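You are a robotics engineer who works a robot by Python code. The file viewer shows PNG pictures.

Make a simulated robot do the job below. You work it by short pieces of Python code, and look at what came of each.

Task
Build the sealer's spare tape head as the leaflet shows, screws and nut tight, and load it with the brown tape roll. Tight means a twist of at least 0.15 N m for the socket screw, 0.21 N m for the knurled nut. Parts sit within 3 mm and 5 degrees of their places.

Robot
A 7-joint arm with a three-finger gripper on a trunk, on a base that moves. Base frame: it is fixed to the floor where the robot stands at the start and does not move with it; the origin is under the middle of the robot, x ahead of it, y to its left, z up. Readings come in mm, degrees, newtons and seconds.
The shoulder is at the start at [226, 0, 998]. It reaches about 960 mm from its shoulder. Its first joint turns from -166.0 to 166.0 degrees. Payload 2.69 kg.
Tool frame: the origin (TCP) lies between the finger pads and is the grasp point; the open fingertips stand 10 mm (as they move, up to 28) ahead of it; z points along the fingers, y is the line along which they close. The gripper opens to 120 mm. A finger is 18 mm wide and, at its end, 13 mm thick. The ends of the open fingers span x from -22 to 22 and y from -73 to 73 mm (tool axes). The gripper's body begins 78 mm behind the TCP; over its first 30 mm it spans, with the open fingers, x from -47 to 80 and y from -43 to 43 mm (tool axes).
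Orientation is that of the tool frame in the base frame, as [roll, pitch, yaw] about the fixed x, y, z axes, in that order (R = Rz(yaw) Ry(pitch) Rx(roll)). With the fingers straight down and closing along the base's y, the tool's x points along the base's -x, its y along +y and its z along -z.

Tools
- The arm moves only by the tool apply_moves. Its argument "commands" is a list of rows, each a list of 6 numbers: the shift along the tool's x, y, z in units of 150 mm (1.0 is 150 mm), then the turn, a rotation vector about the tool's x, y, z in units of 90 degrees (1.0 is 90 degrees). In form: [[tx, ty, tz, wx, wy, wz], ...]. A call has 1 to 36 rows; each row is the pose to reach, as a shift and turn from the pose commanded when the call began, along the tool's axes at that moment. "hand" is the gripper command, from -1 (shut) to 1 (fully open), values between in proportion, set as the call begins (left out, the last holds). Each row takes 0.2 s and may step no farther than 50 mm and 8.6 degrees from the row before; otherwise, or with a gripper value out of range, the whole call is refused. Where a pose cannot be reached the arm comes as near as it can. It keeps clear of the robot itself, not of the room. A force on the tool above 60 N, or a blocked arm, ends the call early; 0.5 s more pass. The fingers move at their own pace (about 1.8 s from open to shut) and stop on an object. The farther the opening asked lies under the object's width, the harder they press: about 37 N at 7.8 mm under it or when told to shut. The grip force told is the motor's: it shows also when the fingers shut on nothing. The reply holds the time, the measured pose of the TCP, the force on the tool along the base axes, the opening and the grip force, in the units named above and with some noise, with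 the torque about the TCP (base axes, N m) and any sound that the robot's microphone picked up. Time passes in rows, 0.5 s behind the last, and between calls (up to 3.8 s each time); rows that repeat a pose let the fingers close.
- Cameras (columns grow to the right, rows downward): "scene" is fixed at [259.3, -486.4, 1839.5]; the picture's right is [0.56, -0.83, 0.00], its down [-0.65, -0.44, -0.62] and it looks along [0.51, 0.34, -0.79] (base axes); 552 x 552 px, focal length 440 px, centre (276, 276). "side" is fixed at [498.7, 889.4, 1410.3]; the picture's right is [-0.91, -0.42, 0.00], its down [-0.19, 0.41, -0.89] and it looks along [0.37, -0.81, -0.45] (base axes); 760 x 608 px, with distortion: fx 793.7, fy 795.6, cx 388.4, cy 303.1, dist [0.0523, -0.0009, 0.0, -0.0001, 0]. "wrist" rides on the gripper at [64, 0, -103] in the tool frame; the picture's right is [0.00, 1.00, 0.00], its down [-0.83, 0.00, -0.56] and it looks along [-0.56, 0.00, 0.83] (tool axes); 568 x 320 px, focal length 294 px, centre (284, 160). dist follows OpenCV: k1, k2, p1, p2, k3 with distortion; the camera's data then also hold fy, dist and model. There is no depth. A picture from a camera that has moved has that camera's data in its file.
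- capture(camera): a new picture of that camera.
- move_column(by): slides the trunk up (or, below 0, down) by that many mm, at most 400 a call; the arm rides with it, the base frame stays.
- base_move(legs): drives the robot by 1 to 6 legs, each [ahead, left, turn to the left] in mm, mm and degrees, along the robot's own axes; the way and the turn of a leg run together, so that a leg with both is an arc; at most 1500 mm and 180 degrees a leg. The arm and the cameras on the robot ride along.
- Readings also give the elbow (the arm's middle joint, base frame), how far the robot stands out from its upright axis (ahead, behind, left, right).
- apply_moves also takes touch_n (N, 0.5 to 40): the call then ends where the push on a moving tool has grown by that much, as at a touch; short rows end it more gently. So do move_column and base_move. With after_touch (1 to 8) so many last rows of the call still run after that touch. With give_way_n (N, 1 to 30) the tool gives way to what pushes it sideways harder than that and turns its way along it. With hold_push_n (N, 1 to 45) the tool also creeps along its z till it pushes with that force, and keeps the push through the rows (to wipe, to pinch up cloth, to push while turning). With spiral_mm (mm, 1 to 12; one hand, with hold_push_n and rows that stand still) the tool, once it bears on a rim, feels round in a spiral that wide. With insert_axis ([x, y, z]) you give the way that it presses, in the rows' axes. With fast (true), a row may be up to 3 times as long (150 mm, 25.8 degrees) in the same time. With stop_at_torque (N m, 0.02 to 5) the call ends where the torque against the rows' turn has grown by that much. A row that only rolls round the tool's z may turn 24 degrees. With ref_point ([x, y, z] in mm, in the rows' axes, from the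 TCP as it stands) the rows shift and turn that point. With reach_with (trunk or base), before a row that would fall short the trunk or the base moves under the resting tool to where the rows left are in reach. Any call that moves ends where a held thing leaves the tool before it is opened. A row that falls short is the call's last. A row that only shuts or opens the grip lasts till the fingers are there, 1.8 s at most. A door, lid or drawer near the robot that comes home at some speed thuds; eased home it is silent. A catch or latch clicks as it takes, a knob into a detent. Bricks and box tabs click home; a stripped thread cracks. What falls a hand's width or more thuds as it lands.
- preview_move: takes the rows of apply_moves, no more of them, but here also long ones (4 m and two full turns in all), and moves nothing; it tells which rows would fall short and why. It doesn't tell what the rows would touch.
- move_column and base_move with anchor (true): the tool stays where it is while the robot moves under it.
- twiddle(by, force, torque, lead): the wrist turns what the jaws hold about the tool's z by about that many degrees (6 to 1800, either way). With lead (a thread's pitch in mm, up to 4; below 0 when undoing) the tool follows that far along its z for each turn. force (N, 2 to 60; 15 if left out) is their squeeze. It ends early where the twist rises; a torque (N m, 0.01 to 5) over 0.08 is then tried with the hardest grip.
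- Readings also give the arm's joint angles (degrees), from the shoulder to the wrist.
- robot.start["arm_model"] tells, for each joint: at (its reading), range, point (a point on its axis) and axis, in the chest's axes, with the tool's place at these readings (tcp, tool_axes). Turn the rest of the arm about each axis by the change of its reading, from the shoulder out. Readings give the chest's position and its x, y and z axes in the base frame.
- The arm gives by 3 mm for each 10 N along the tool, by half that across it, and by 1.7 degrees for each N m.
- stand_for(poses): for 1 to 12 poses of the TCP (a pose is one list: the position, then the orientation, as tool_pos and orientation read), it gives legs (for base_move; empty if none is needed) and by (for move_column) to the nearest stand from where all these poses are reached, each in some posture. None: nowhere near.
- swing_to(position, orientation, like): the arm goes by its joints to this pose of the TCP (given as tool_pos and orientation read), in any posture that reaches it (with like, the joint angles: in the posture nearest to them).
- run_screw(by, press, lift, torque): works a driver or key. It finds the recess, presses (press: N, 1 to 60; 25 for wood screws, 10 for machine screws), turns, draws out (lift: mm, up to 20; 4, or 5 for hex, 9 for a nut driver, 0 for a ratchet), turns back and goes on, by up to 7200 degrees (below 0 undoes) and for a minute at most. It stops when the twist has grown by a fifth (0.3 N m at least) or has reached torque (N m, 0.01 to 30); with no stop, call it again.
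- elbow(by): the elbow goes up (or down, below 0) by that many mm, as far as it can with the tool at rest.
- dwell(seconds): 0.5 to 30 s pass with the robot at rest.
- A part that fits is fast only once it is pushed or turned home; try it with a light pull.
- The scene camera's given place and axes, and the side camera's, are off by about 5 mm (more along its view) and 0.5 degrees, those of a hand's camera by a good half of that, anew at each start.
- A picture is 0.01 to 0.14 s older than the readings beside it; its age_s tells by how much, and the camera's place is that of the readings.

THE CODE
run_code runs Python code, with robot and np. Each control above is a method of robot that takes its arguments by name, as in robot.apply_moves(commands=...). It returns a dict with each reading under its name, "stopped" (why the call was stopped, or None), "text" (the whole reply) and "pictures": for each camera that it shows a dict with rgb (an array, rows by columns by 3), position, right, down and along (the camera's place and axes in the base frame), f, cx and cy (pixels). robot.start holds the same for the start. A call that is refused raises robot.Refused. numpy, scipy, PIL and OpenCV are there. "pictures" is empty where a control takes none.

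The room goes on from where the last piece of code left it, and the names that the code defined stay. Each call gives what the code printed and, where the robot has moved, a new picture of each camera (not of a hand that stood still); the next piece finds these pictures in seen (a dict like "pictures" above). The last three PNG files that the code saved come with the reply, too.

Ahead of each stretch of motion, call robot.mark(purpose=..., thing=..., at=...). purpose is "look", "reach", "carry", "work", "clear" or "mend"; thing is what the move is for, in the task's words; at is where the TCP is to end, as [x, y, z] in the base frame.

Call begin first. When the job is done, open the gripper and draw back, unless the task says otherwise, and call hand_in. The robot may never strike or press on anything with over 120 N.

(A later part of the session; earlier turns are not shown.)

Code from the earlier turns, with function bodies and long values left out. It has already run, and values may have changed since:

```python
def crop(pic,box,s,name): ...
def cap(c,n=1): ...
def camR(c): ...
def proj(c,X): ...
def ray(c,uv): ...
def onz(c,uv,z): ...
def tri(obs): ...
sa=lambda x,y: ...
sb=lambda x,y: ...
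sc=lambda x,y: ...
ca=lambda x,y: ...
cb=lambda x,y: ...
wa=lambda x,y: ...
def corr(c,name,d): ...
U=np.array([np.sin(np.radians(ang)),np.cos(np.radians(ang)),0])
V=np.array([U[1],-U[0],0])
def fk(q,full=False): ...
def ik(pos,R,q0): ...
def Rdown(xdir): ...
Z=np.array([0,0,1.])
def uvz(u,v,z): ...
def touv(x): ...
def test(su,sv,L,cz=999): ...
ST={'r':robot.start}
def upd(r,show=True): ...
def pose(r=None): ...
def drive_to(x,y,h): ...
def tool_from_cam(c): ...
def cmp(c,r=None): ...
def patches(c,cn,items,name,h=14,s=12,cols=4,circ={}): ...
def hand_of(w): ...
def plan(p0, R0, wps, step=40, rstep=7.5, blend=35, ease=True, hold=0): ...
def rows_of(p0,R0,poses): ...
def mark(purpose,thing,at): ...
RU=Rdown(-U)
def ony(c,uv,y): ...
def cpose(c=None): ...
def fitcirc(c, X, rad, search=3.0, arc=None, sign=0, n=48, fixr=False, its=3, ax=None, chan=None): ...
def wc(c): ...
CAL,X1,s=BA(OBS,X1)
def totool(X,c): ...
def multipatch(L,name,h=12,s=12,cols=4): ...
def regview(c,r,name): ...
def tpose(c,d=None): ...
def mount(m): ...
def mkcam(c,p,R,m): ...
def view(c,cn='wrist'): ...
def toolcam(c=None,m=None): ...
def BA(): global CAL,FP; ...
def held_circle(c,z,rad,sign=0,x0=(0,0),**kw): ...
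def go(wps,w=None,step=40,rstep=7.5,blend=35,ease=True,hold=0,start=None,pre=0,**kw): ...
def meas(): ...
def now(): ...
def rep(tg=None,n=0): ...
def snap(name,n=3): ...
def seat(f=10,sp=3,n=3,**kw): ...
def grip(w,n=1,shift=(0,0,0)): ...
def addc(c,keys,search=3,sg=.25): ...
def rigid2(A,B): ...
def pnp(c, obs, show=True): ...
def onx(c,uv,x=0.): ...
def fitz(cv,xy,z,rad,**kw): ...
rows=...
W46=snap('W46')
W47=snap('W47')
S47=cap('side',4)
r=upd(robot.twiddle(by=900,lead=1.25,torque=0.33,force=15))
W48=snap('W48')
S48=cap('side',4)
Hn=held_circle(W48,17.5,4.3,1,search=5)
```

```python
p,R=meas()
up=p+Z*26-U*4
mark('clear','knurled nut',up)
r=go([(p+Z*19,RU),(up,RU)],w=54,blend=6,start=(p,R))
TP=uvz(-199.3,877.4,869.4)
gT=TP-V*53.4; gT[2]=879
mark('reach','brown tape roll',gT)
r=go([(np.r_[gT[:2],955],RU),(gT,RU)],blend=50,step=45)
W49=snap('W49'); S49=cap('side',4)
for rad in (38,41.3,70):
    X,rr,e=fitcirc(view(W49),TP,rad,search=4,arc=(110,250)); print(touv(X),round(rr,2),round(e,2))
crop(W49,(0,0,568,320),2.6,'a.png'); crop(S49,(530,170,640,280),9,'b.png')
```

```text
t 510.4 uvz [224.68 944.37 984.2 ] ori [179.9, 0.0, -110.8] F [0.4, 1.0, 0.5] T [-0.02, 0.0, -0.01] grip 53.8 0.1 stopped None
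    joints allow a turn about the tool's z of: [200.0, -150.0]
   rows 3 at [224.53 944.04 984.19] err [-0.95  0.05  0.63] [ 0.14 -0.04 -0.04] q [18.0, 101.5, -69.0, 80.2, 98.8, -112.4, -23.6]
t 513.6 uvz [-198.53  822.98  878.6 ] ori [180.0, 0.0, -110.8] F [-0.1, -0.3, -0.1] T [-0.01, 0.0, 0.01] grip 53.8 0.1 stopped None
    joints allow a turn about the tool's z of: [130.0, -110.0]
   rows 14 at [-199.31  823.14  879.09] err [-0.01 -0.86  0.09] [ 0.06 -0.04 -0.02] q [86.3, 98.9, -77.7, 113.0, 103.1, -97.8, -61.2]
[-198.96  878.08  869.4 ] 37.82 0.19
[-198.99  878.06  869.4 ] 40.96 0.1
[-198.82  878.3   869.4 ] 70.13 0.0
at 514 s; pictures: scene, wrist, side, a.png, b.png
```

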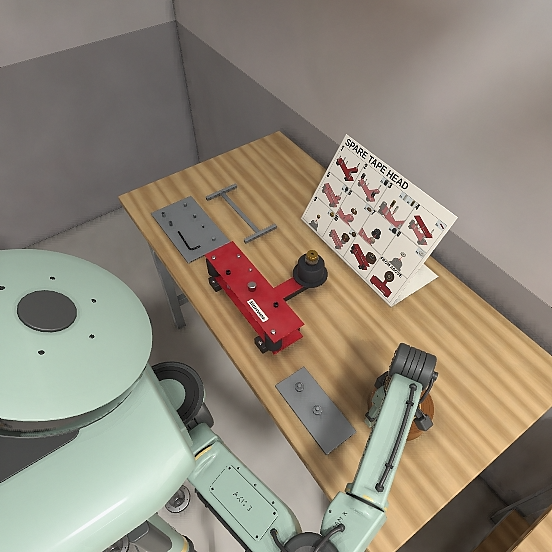

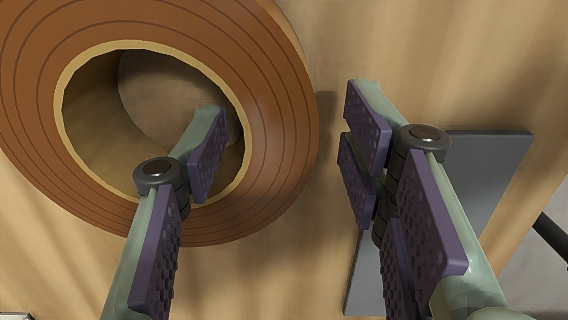

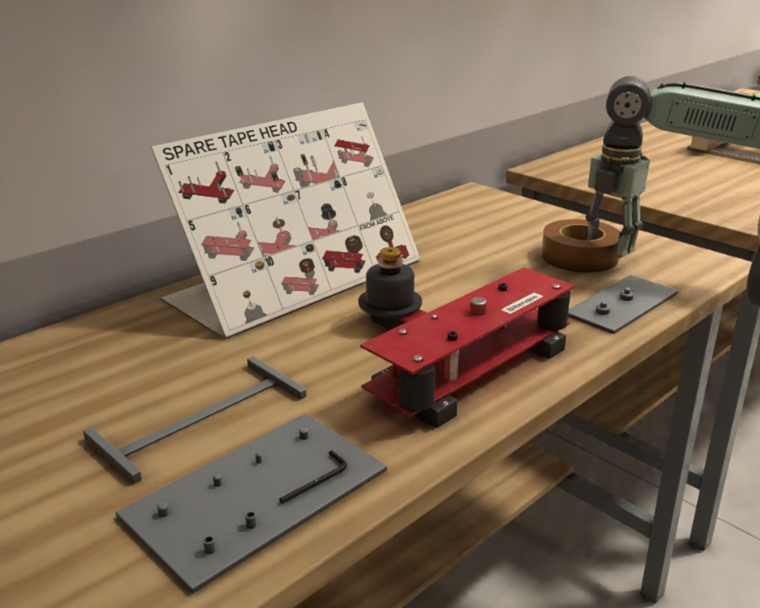

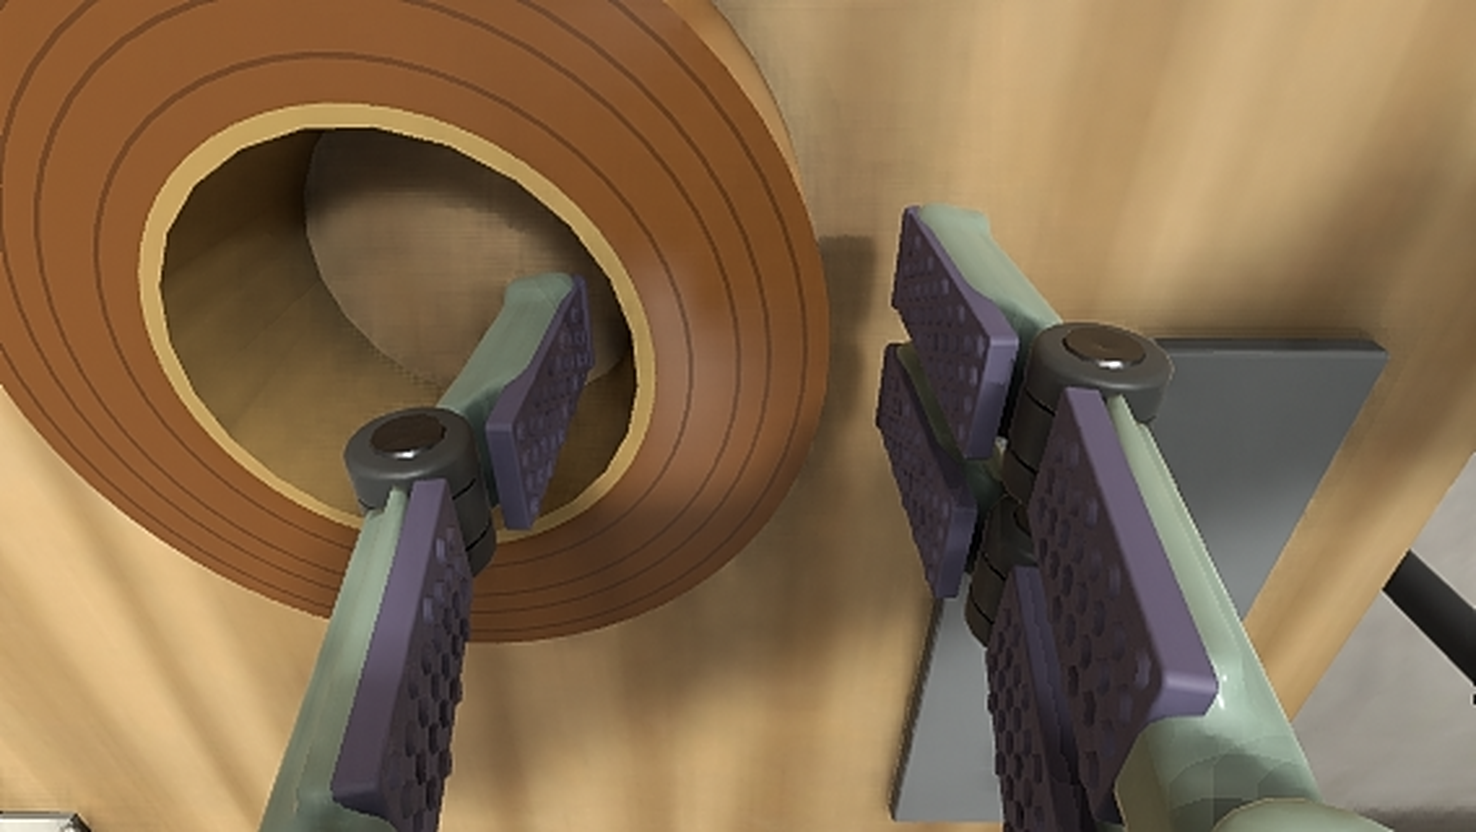

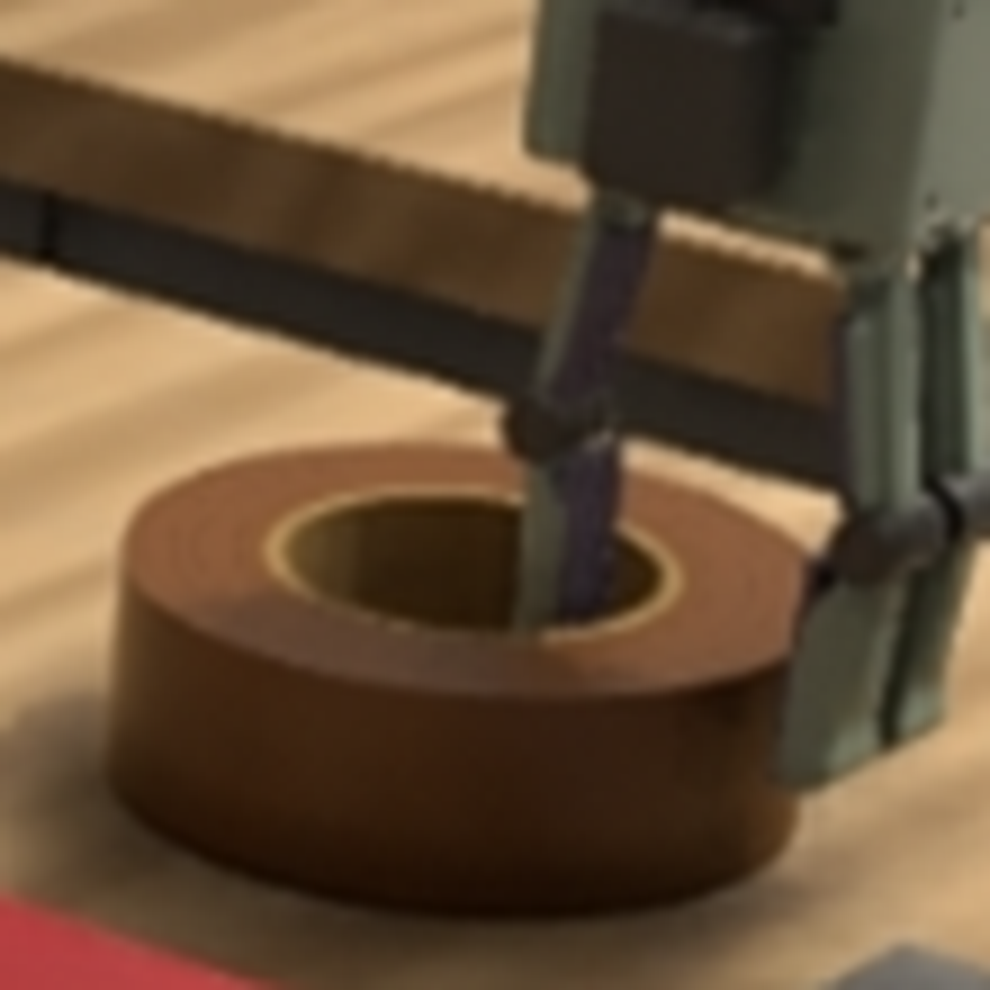

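```python
r=grip(0,n=5,shift=(-0.3,-1.5,0))
W50=snap('W50')
p,R=now(); SP=X1['spin'].copy()
tsp=SP-V*53.4; tsp[2]=1010
mark('carry','brown tape roll',np.r_[tsp[:2],937])
r=go([(p+Z*125+U*10,RU),(tsp+Z*10-U*40,RU),(tsp,RU)],blend=55,step=32)
W51=snap('W51'); S51=cap('side',4); C51=cap('scene',4)
crop(W51,(0,0,568,320),2.6,'a.png'); crop(S51,(325,170,465,320),7,'b.png')
```

```text
t 514.7 uvz [-199.94  824.91  878.2 ] ori [179.9, -0.1, -110.8] F [-0.5, 0.7, 0.8] T [-0.11, -0.27, -0.06] grip 31.4 36.9 stopped None
    mean force: [-0.13, -0.01, 0.13] | joints allow a turn about the tool's z of: [130.0, -110.0]
   at [-198.88  824.8   878.84] tilt [-0.13 -0.11]
t 519.0 uvz [ 228.96  889.47 1009.8 ] ori [179.6, 0.0, -110.7] F [-0.7, 0.1, -4.9] T [0.09, 0.24, 0.02] grip 31.4 37.4 stopped None
    joints allow a turn about the tool's z of: [190.0, -150.0]
   rows 19 at [ 229.19  889.92 1010.05] err [-0.15  0.3   0.05] [ 0.39 -0.03 -0.01] q [24.6, 116.5, -78.1, 89.0, 117.0, -101.1, -19.9]
at 519 s; pictures: scene, wrist, side, a.png, b.png
```

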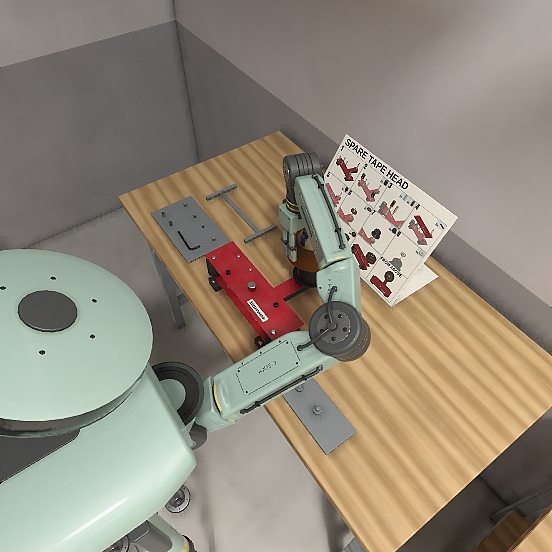

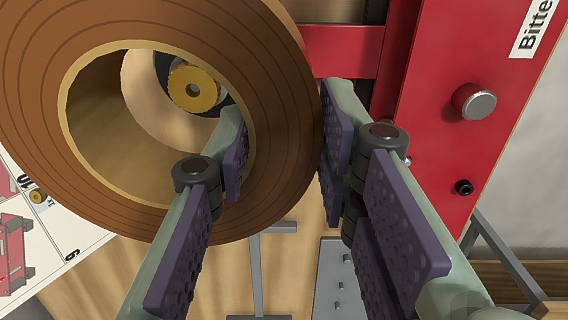

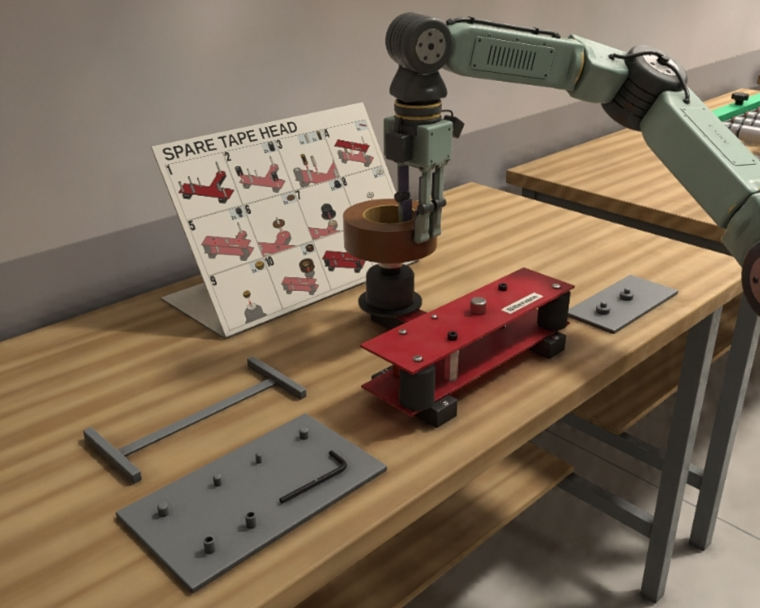

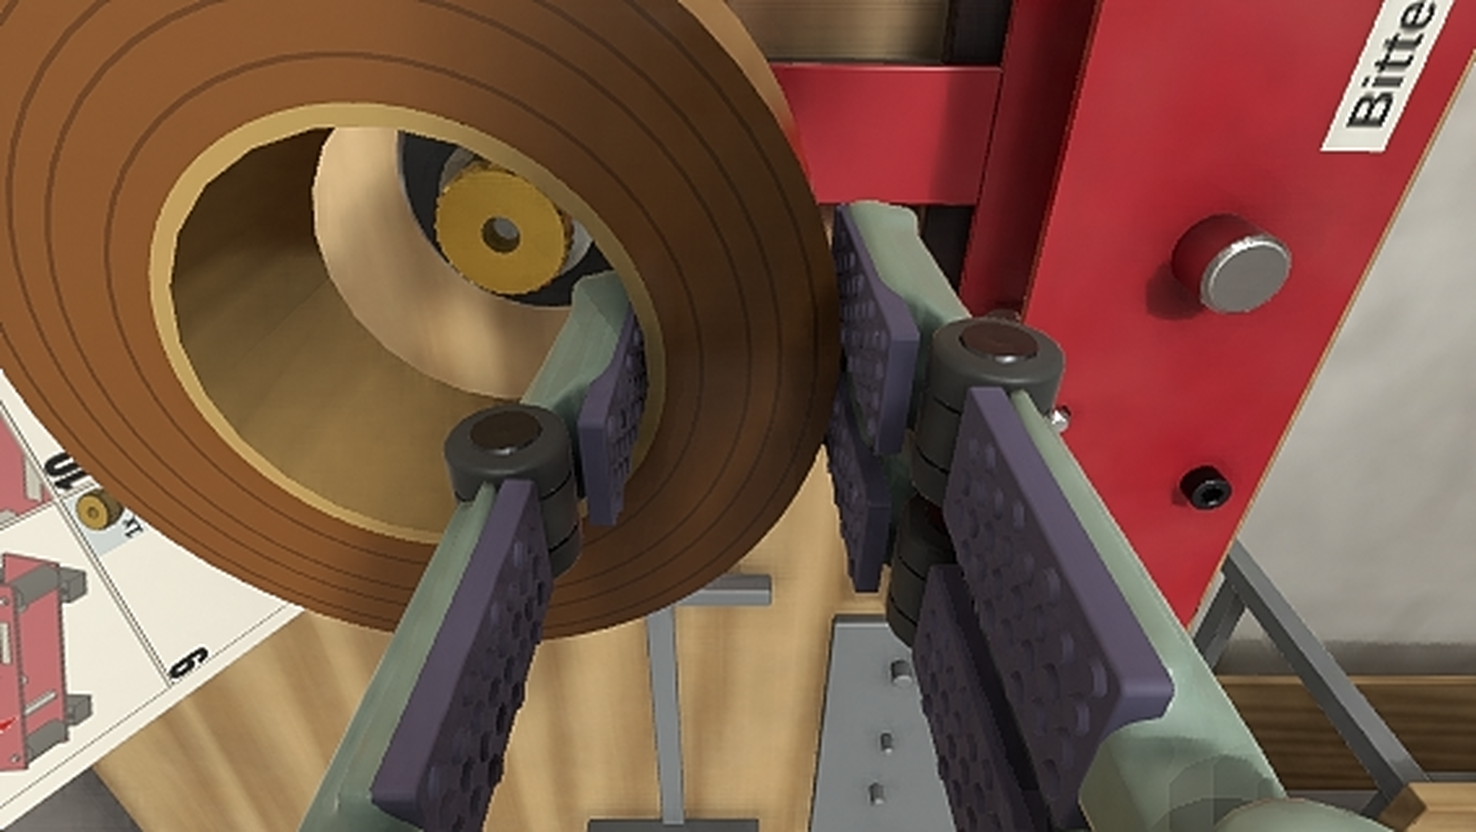

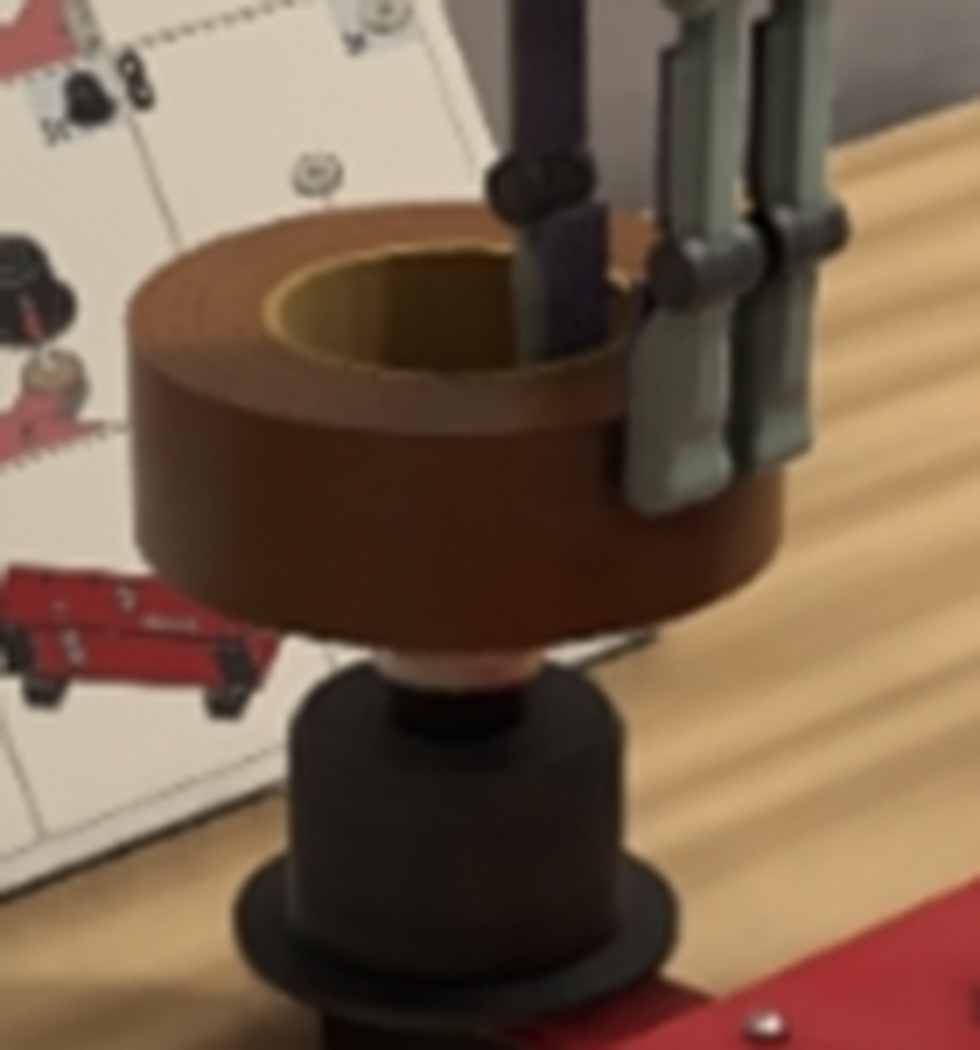

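```python
for c in (W49,W50,W51):
    Ht=held_circle(c,9.6,41,-1,(0,-53.5),search=5,arc=(-170,60)); Hb=held_circle(c,57,37.9,0,Ht[:2],search=3,arc=(170,290),fixr=True)
NT=np.r_[SP[:2],940.5]
Xn,rr,e=fitcirc(view(W51),NT,4.3,search=4); print(touv(Xn),rr,e)
Xn2,rr,e=fitcirc(view(W51),Xn,14.6,search=2,arc=(-60,120)); print(touv(Xn2),rr,e)
S1top=X1['st1']+Z*11.2
multipatch([(W51,'wrist',NT,[4.3]),(W51,'wrist',S1top,[6.4]),(W51,'wrist','tray3',[])],'c.png',h=14,s=12,cols=3)
p,R=pnp(W51,[(NT,proj(view(W51),Xn2),.4)])
print('roll top',touv(p+R@Ht),'bottom',touv(p+R@Hb),'spindle',touv(SP))
```

```text
held circle [ -0.43 -54.91   9.6 ] 41.04 0.08
held circle [ -0.12 -54.66  57.  ] 37.9 0.12
held circle [ -0.38 -53.18   9.6 ] 41.13 0.1
held circle [ -0.04 -52.95  57.  ] 37.9 0.11
held circle [ -0.32 -53.25   9.6 ] 41.01 0.08
held circle [  0.44 -52.84  57.  ] 37.9 0.09
[229.58 944.36 940.5 ] 4.321623847341649 0.08198085148681118
[229.62 944.38 940.5 ] 14.802214206377814 0.2153921356042237
0  [195.    90.15] cross at [168. 170.]
1  [466.5  190.64] cross at [510. 164.]
2 tray3 [321.8  240.02] cross at [838. 168.]
pnp [ 229.05  888.8  1009.74] d [-1.1   0.27 -0.31  0.01  0.02 -0.  ] res [ 0.45 -0.1 ]
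roll top [229.36 941.98 999.76] bottom [228.57 941.23 952.37] spindle [229.34 943.02 935.5 ]
at 519 s; pictures: c.png
```

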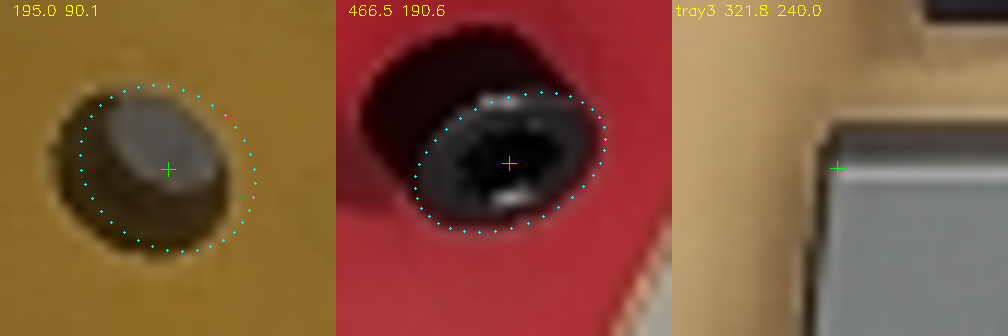

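```python
ST['cmd']=(p,R)
t=SP-RU@np.array([0.1,-53.05,0]); t[2]=1000
t2=t.copy(); t2[2]=937.8
r=go([(t,RU),(t2,RU)],step=5,ease=False,blend=2,touch_n=12)
W52=snap('W52'); S52=cap('side',4)
Ht=held_circle(W52,9.6,41,-1,(0,-53.5),search=5,arc=(-170,60))
crop(W52,(0,0,568,320),2.6,'a.png'); crop(S52,(325,200,465,340),7,'b.png')
```

```text
t 522.4 uvz [229.67 890.49 938.9 ] ori [-180.0, 0.2, -110.8] F [-3.7, 1.6, -2.6] T [0.14, 0.38, -0.02] grip 31.4 36.4 stopped None
    joints allow a turn about the tool's z of: [190.0, -160.0]
   rows 15 at [230.31 890.57 938.5 ] err [0.88 0.6  0.7 ] [ 0.03  0.21 -0.08] q [25.4, 108.1, -79.7, 95.9, 109.3, -97.7, -16.3]
held circle [ -0.06 -53.28   9.6 ] 40.85 0.1
at 522 s; pictures: scene, wrist, side, a.png, b.png
```

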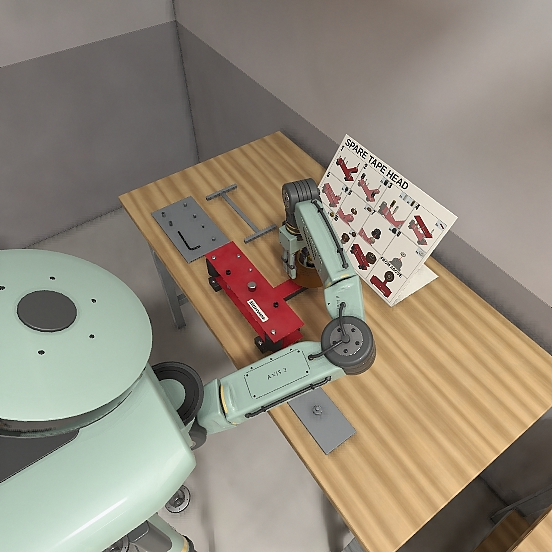

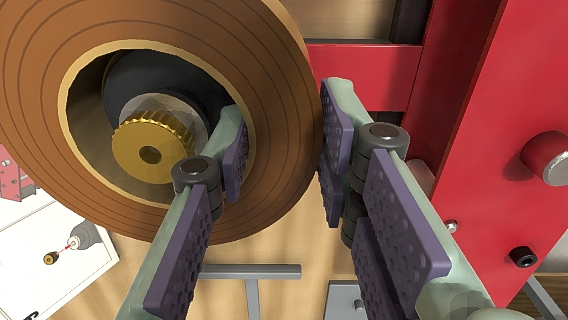

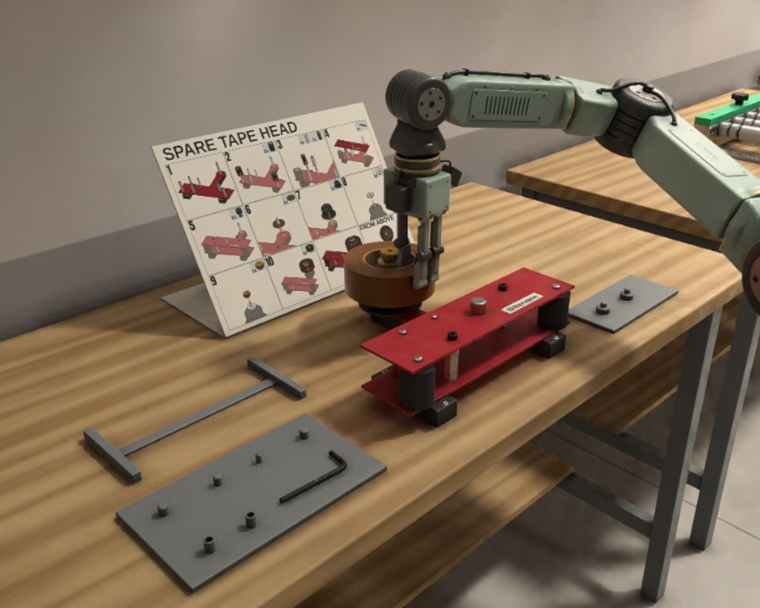

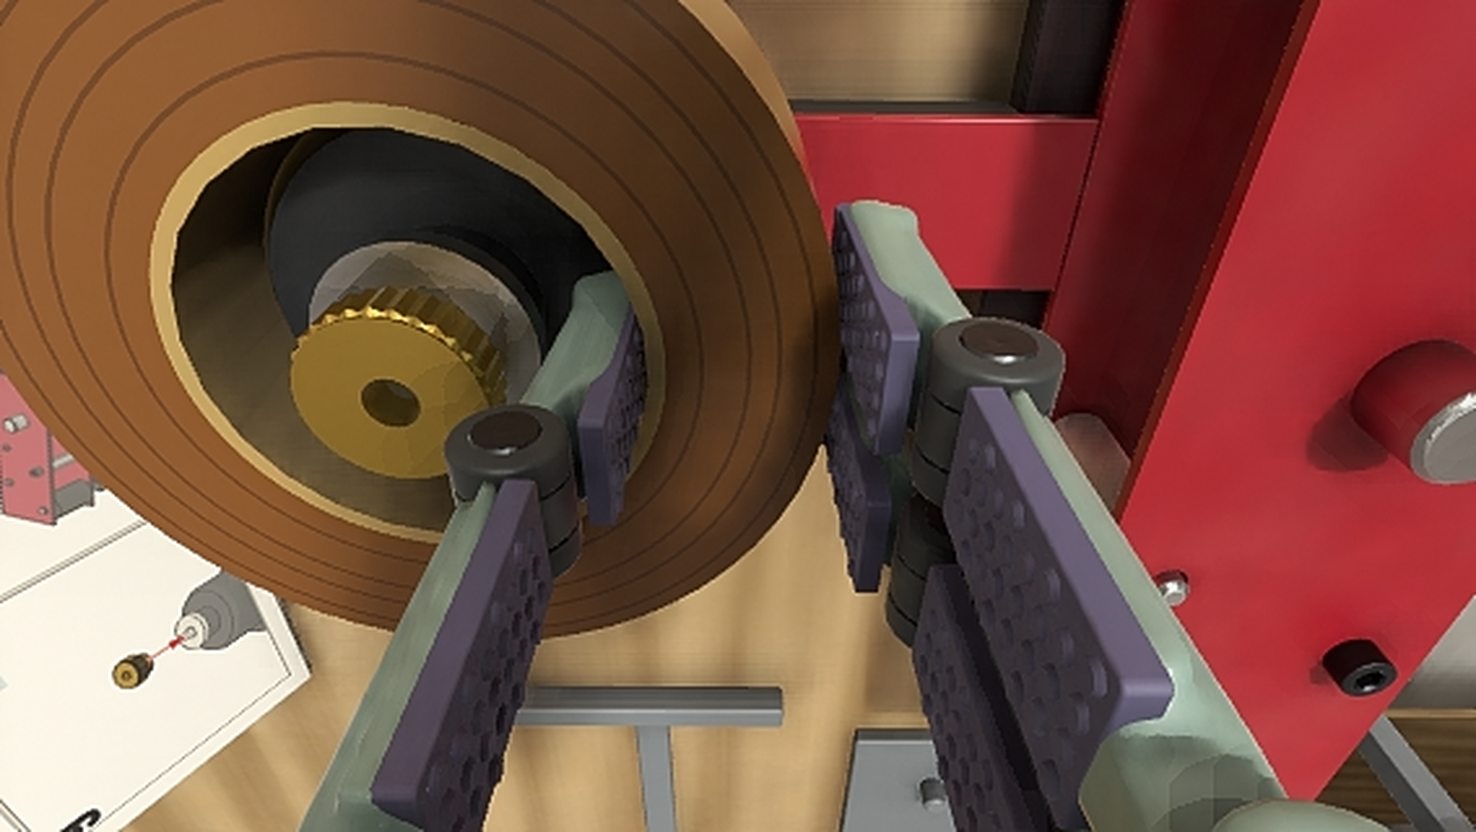

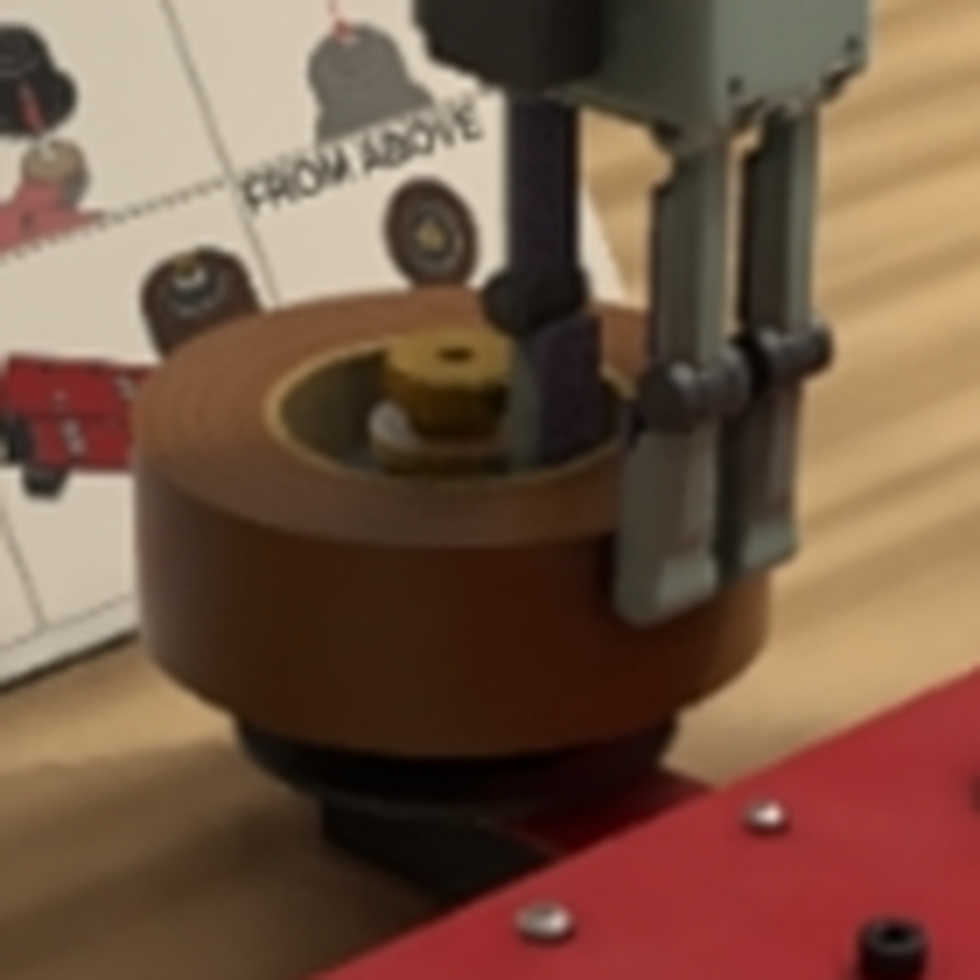

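```python
mark('carry','brown tape roll',meas()[0])
r=grip(33,n=4,shift=(0,0.6,0))
S53=cap('side',4); W53=snap('W53')
crop(S53,(325,200,465,340),7,'b.png')
print(fitz(view(S53,'side'),SP,906.2,70,search=2,arc=(-60,170)))
```

```text
t 523.8 uvz [228.64 890.03 939.2 ] ori [-179.7, 0.0, -110.9] F [-0.5, 0.1, 0.6] T [0.03, 0.02, 0.02] grip 32.8 0.1 stopped None
    mean force: [-0.33, -0.12, 0.11] | joints allow a turn about the tool's z of: [190.0, -160.0]
   at [228.97 890.29 939.21] tilt [0.07 0.26]
(np.float64(906.54), array([0.18, 0.17]), np.float64(70.21), 0.1)
at 524 s; pictures: scene, wrist, side, b.png
```

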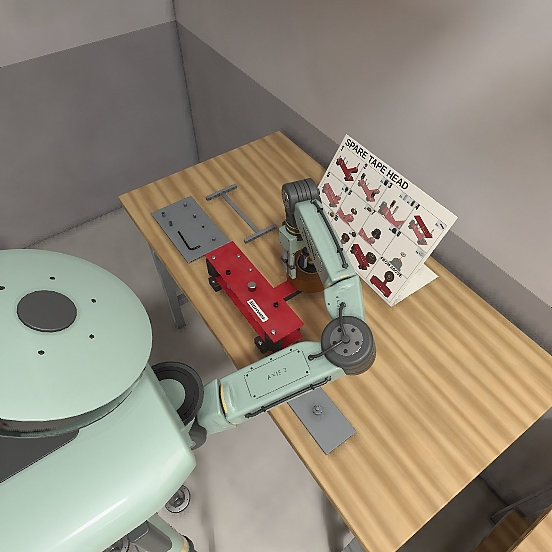

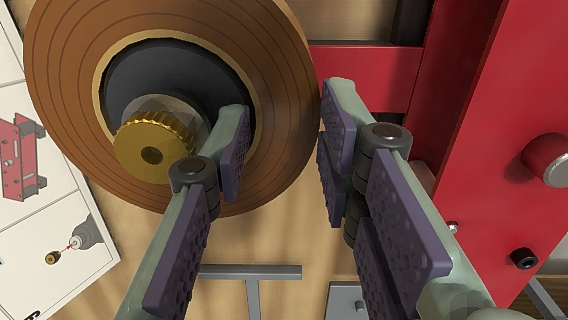

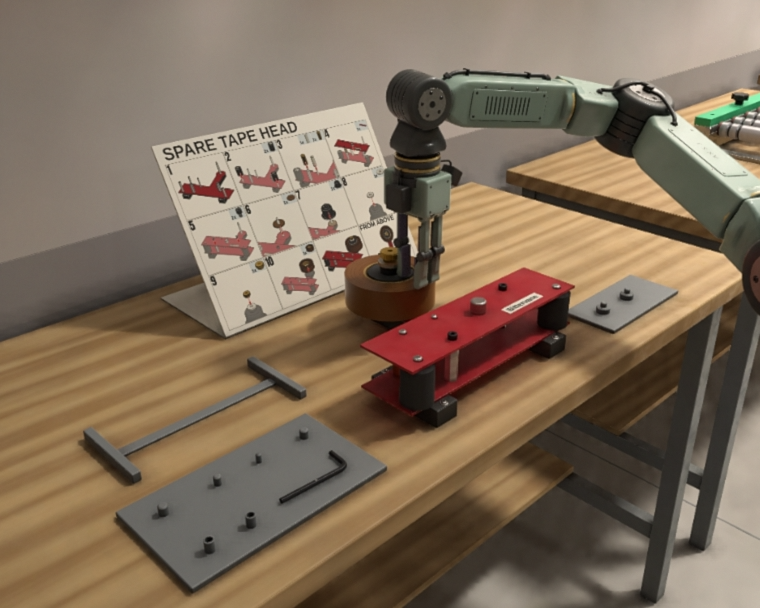

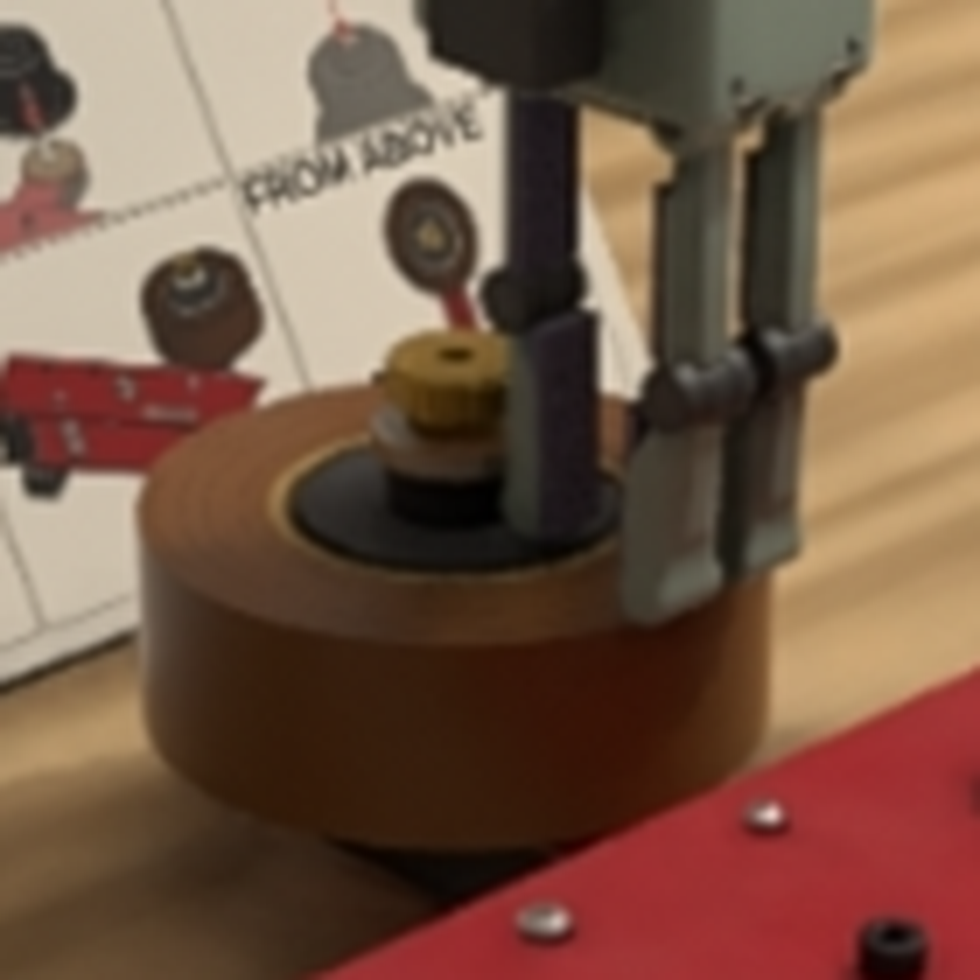

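```python
p,R=now()
fin=uvz(120,690,1030)
mark('clear','brown tape roll',fin)
r=go([(p+Z*50-V*12,RU)])
r=go([(p+Z*88-V*50,RU),(fin,RU)],w=120,blend=30)
S54=cap('side',8); C54=cap('scene',6); W54=snap('W54')
crop(S54,(335,225,590,435),5.5,'a.png'); crop(C54,(190,225,350,365),8,'b.png')
Sv=view(S54,'side')
print('roll top',fitz(Sv,SP,906.2,70,search=2,arc=(-60,170)))
print('nut top',fitz(Sv,SP,940.5,14.6,search=1.5))
for k in ('st1','st2'): print(k,'head top px',proj(Sv,X1[k]+Z*11.2))
multipatch([(S54,'side',X1['st1']+Z*11.2,[6.4]),(S54,'side',X1['st2']+Z*11.2,[6.4]),(S54,'side',np.r_[SP[:2],940.5],[14.6])],'c.png',h=14,s=14,cols=3)
```

```text
t 524.9 uvz [229.16 879.02 988.8 ] ori [-179.5, 0.1, -110.9] F [0.6, 0.0, 0.4] T [0.01, -0.02, 0.01] grip 32.8 0.0 stopped None
    joints allow a turn about the tool's z of: [190.0, -160.0]
   rows 4 at [229.06 878.9  988.95] err [-0.38  1.53  1.15] [-0.42  0.07 -0.14] q [25.4, 111.6, -75.5, 94.2, 112.8, -101.6, -15.8]
t 526.9 uvz [ 119.11  691.59 1027.8 ] ori [-179.4, 0.2, -110.9] F [-0.5, -0.1, -0.5] T [0.01, 0.03, -0.03] grip 119.6 0.0 stopped None
    joints allow a turn about the tool's z of: [180.0, -180.0]
   rows 8 at [ 119.41  691.99 1027.92] err [-0.59  1.99 -2.08] [-0.51  0.18 -0.11] q [50.7, 111.5, -50.1, 127.1, 131.9, -104.6, 0.2]
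roll top (np.float64(906.48), array([-0.08, -0.07]), np.float64(70.38), 0.09)
nut top (np.float64(940.76), array([-0.21, -0.21]), np.float64(15.77), 0.29)
st1 head top px [452.78 333.5 ]
st2 head top px [502.84 284.91]
0  [452.78 333.5 ] cross at [193. 189.]
1  [502.84 284.91] cross at [586. 195.]
2  [390.35 251.42] cross at [985. 202.]
at 527 s; pictures: scene, wrist, side, a.png, b.png, c.png
```

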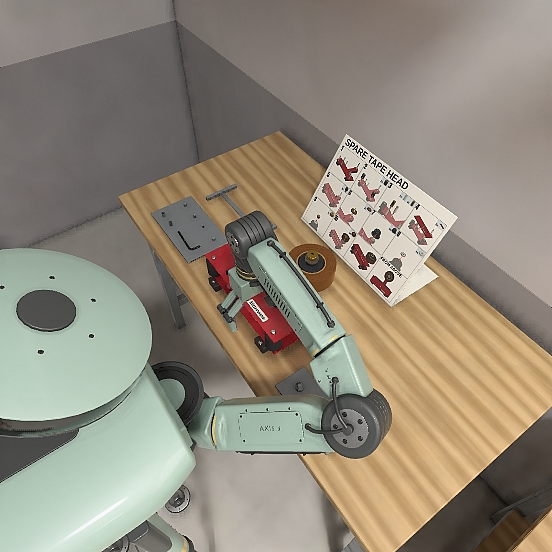

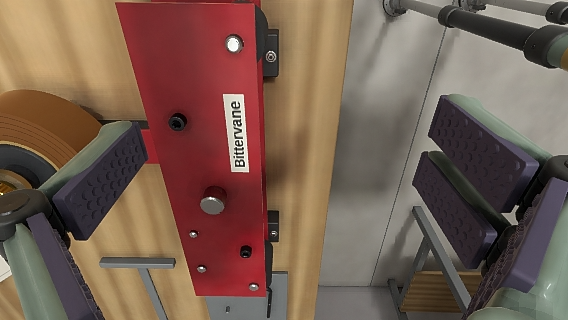

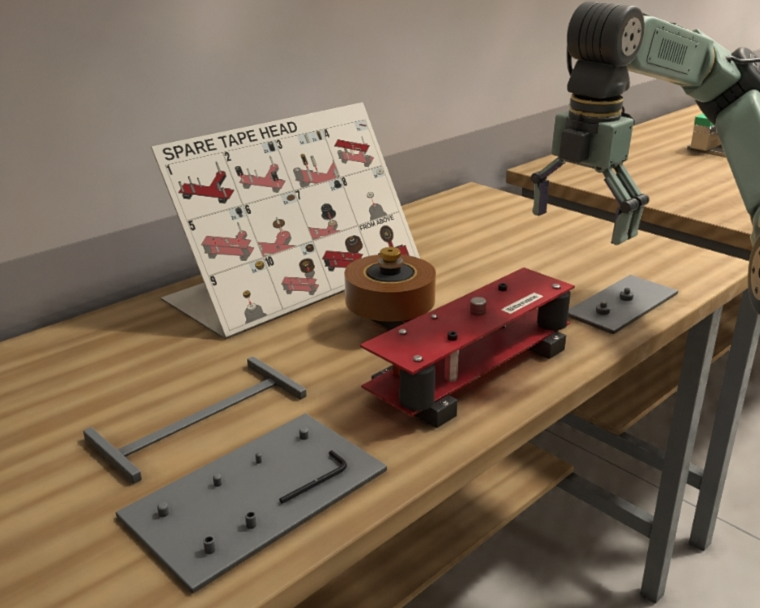

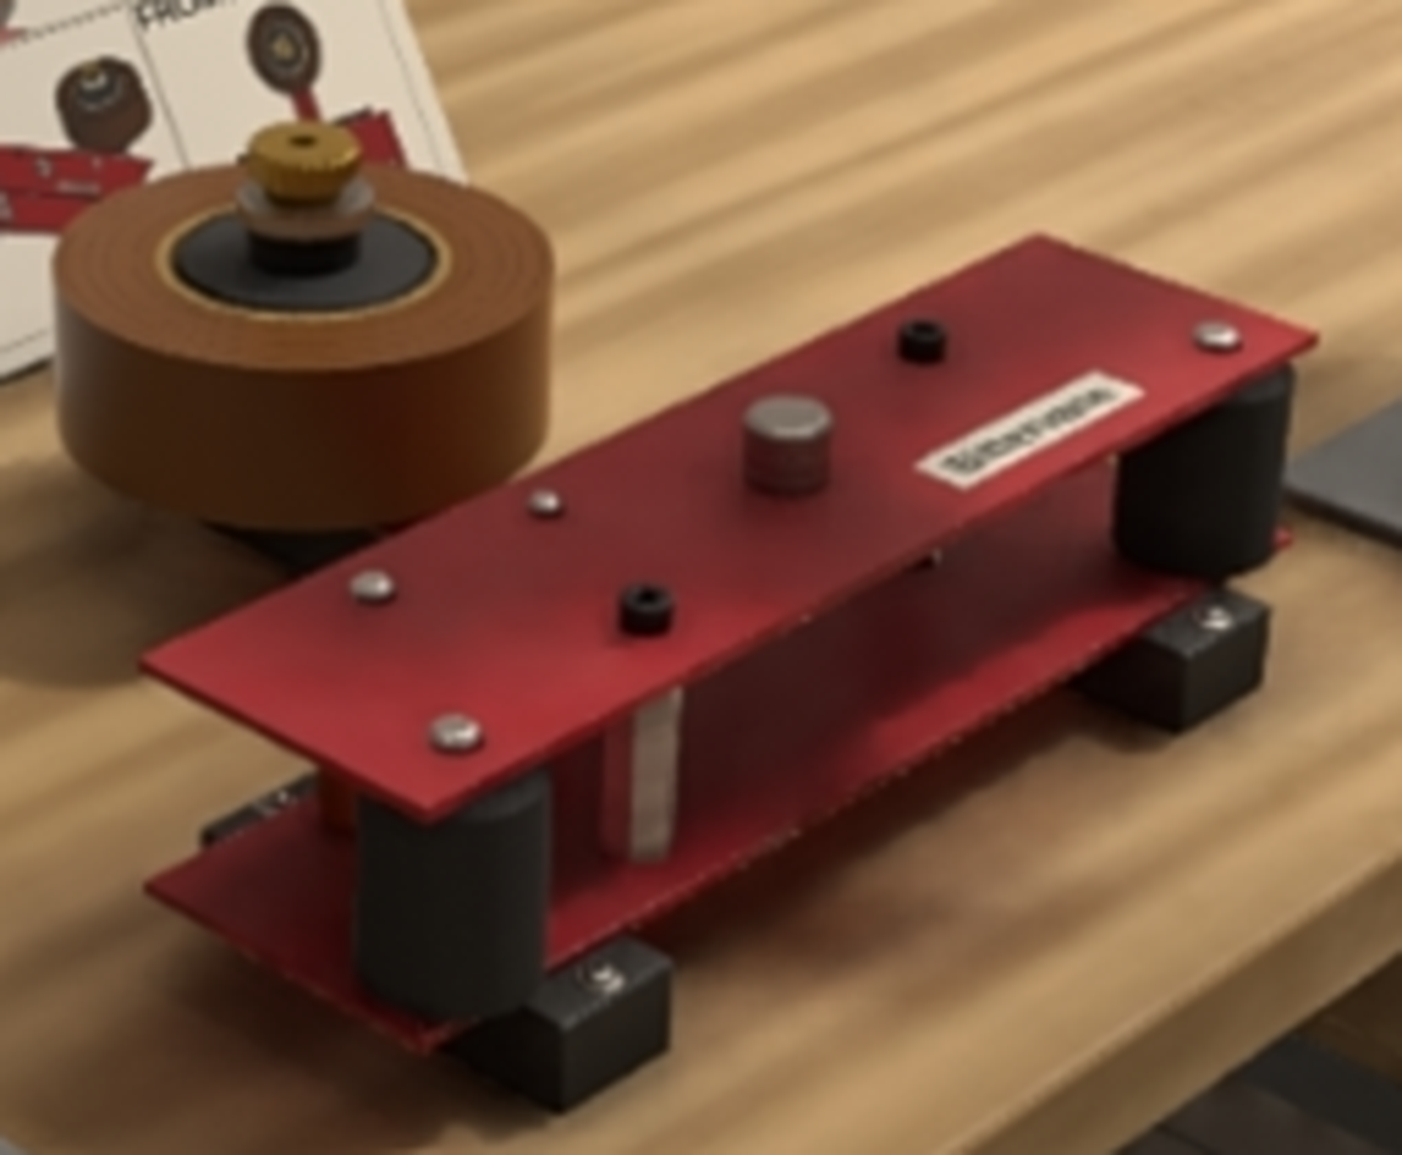

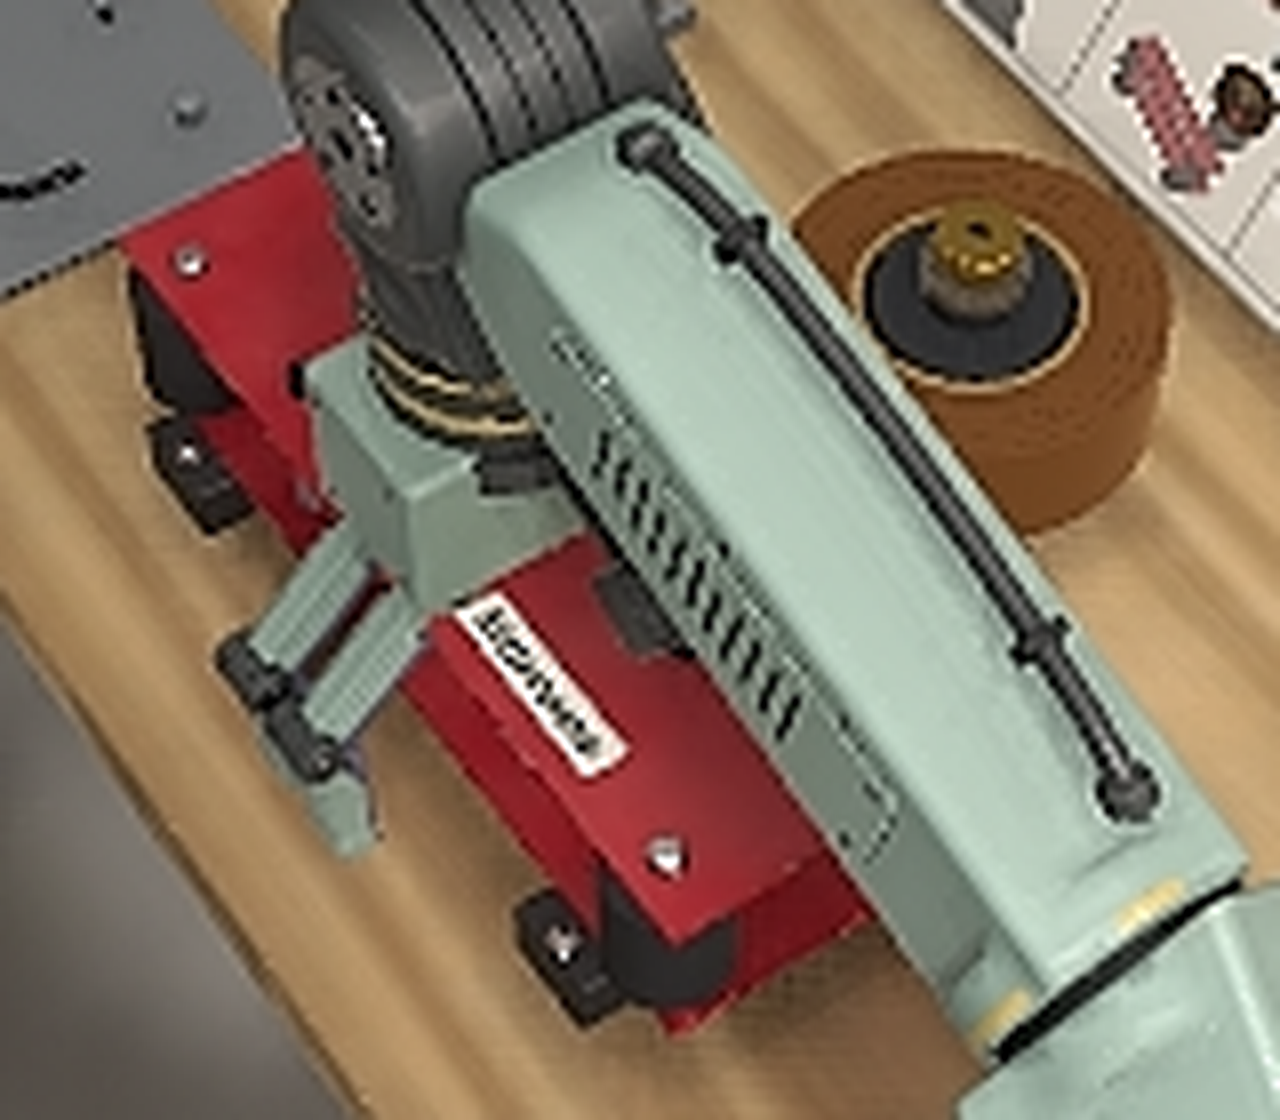

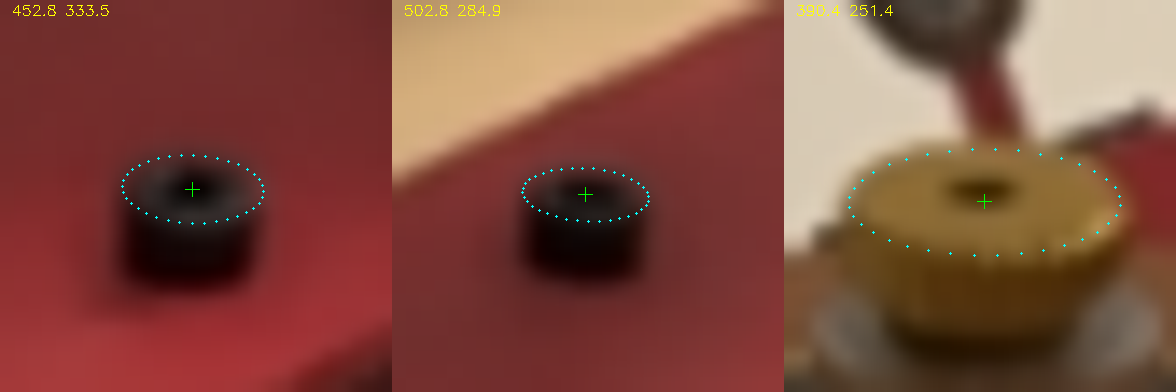

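Request:
hand_in()

```text
Handed in.
```

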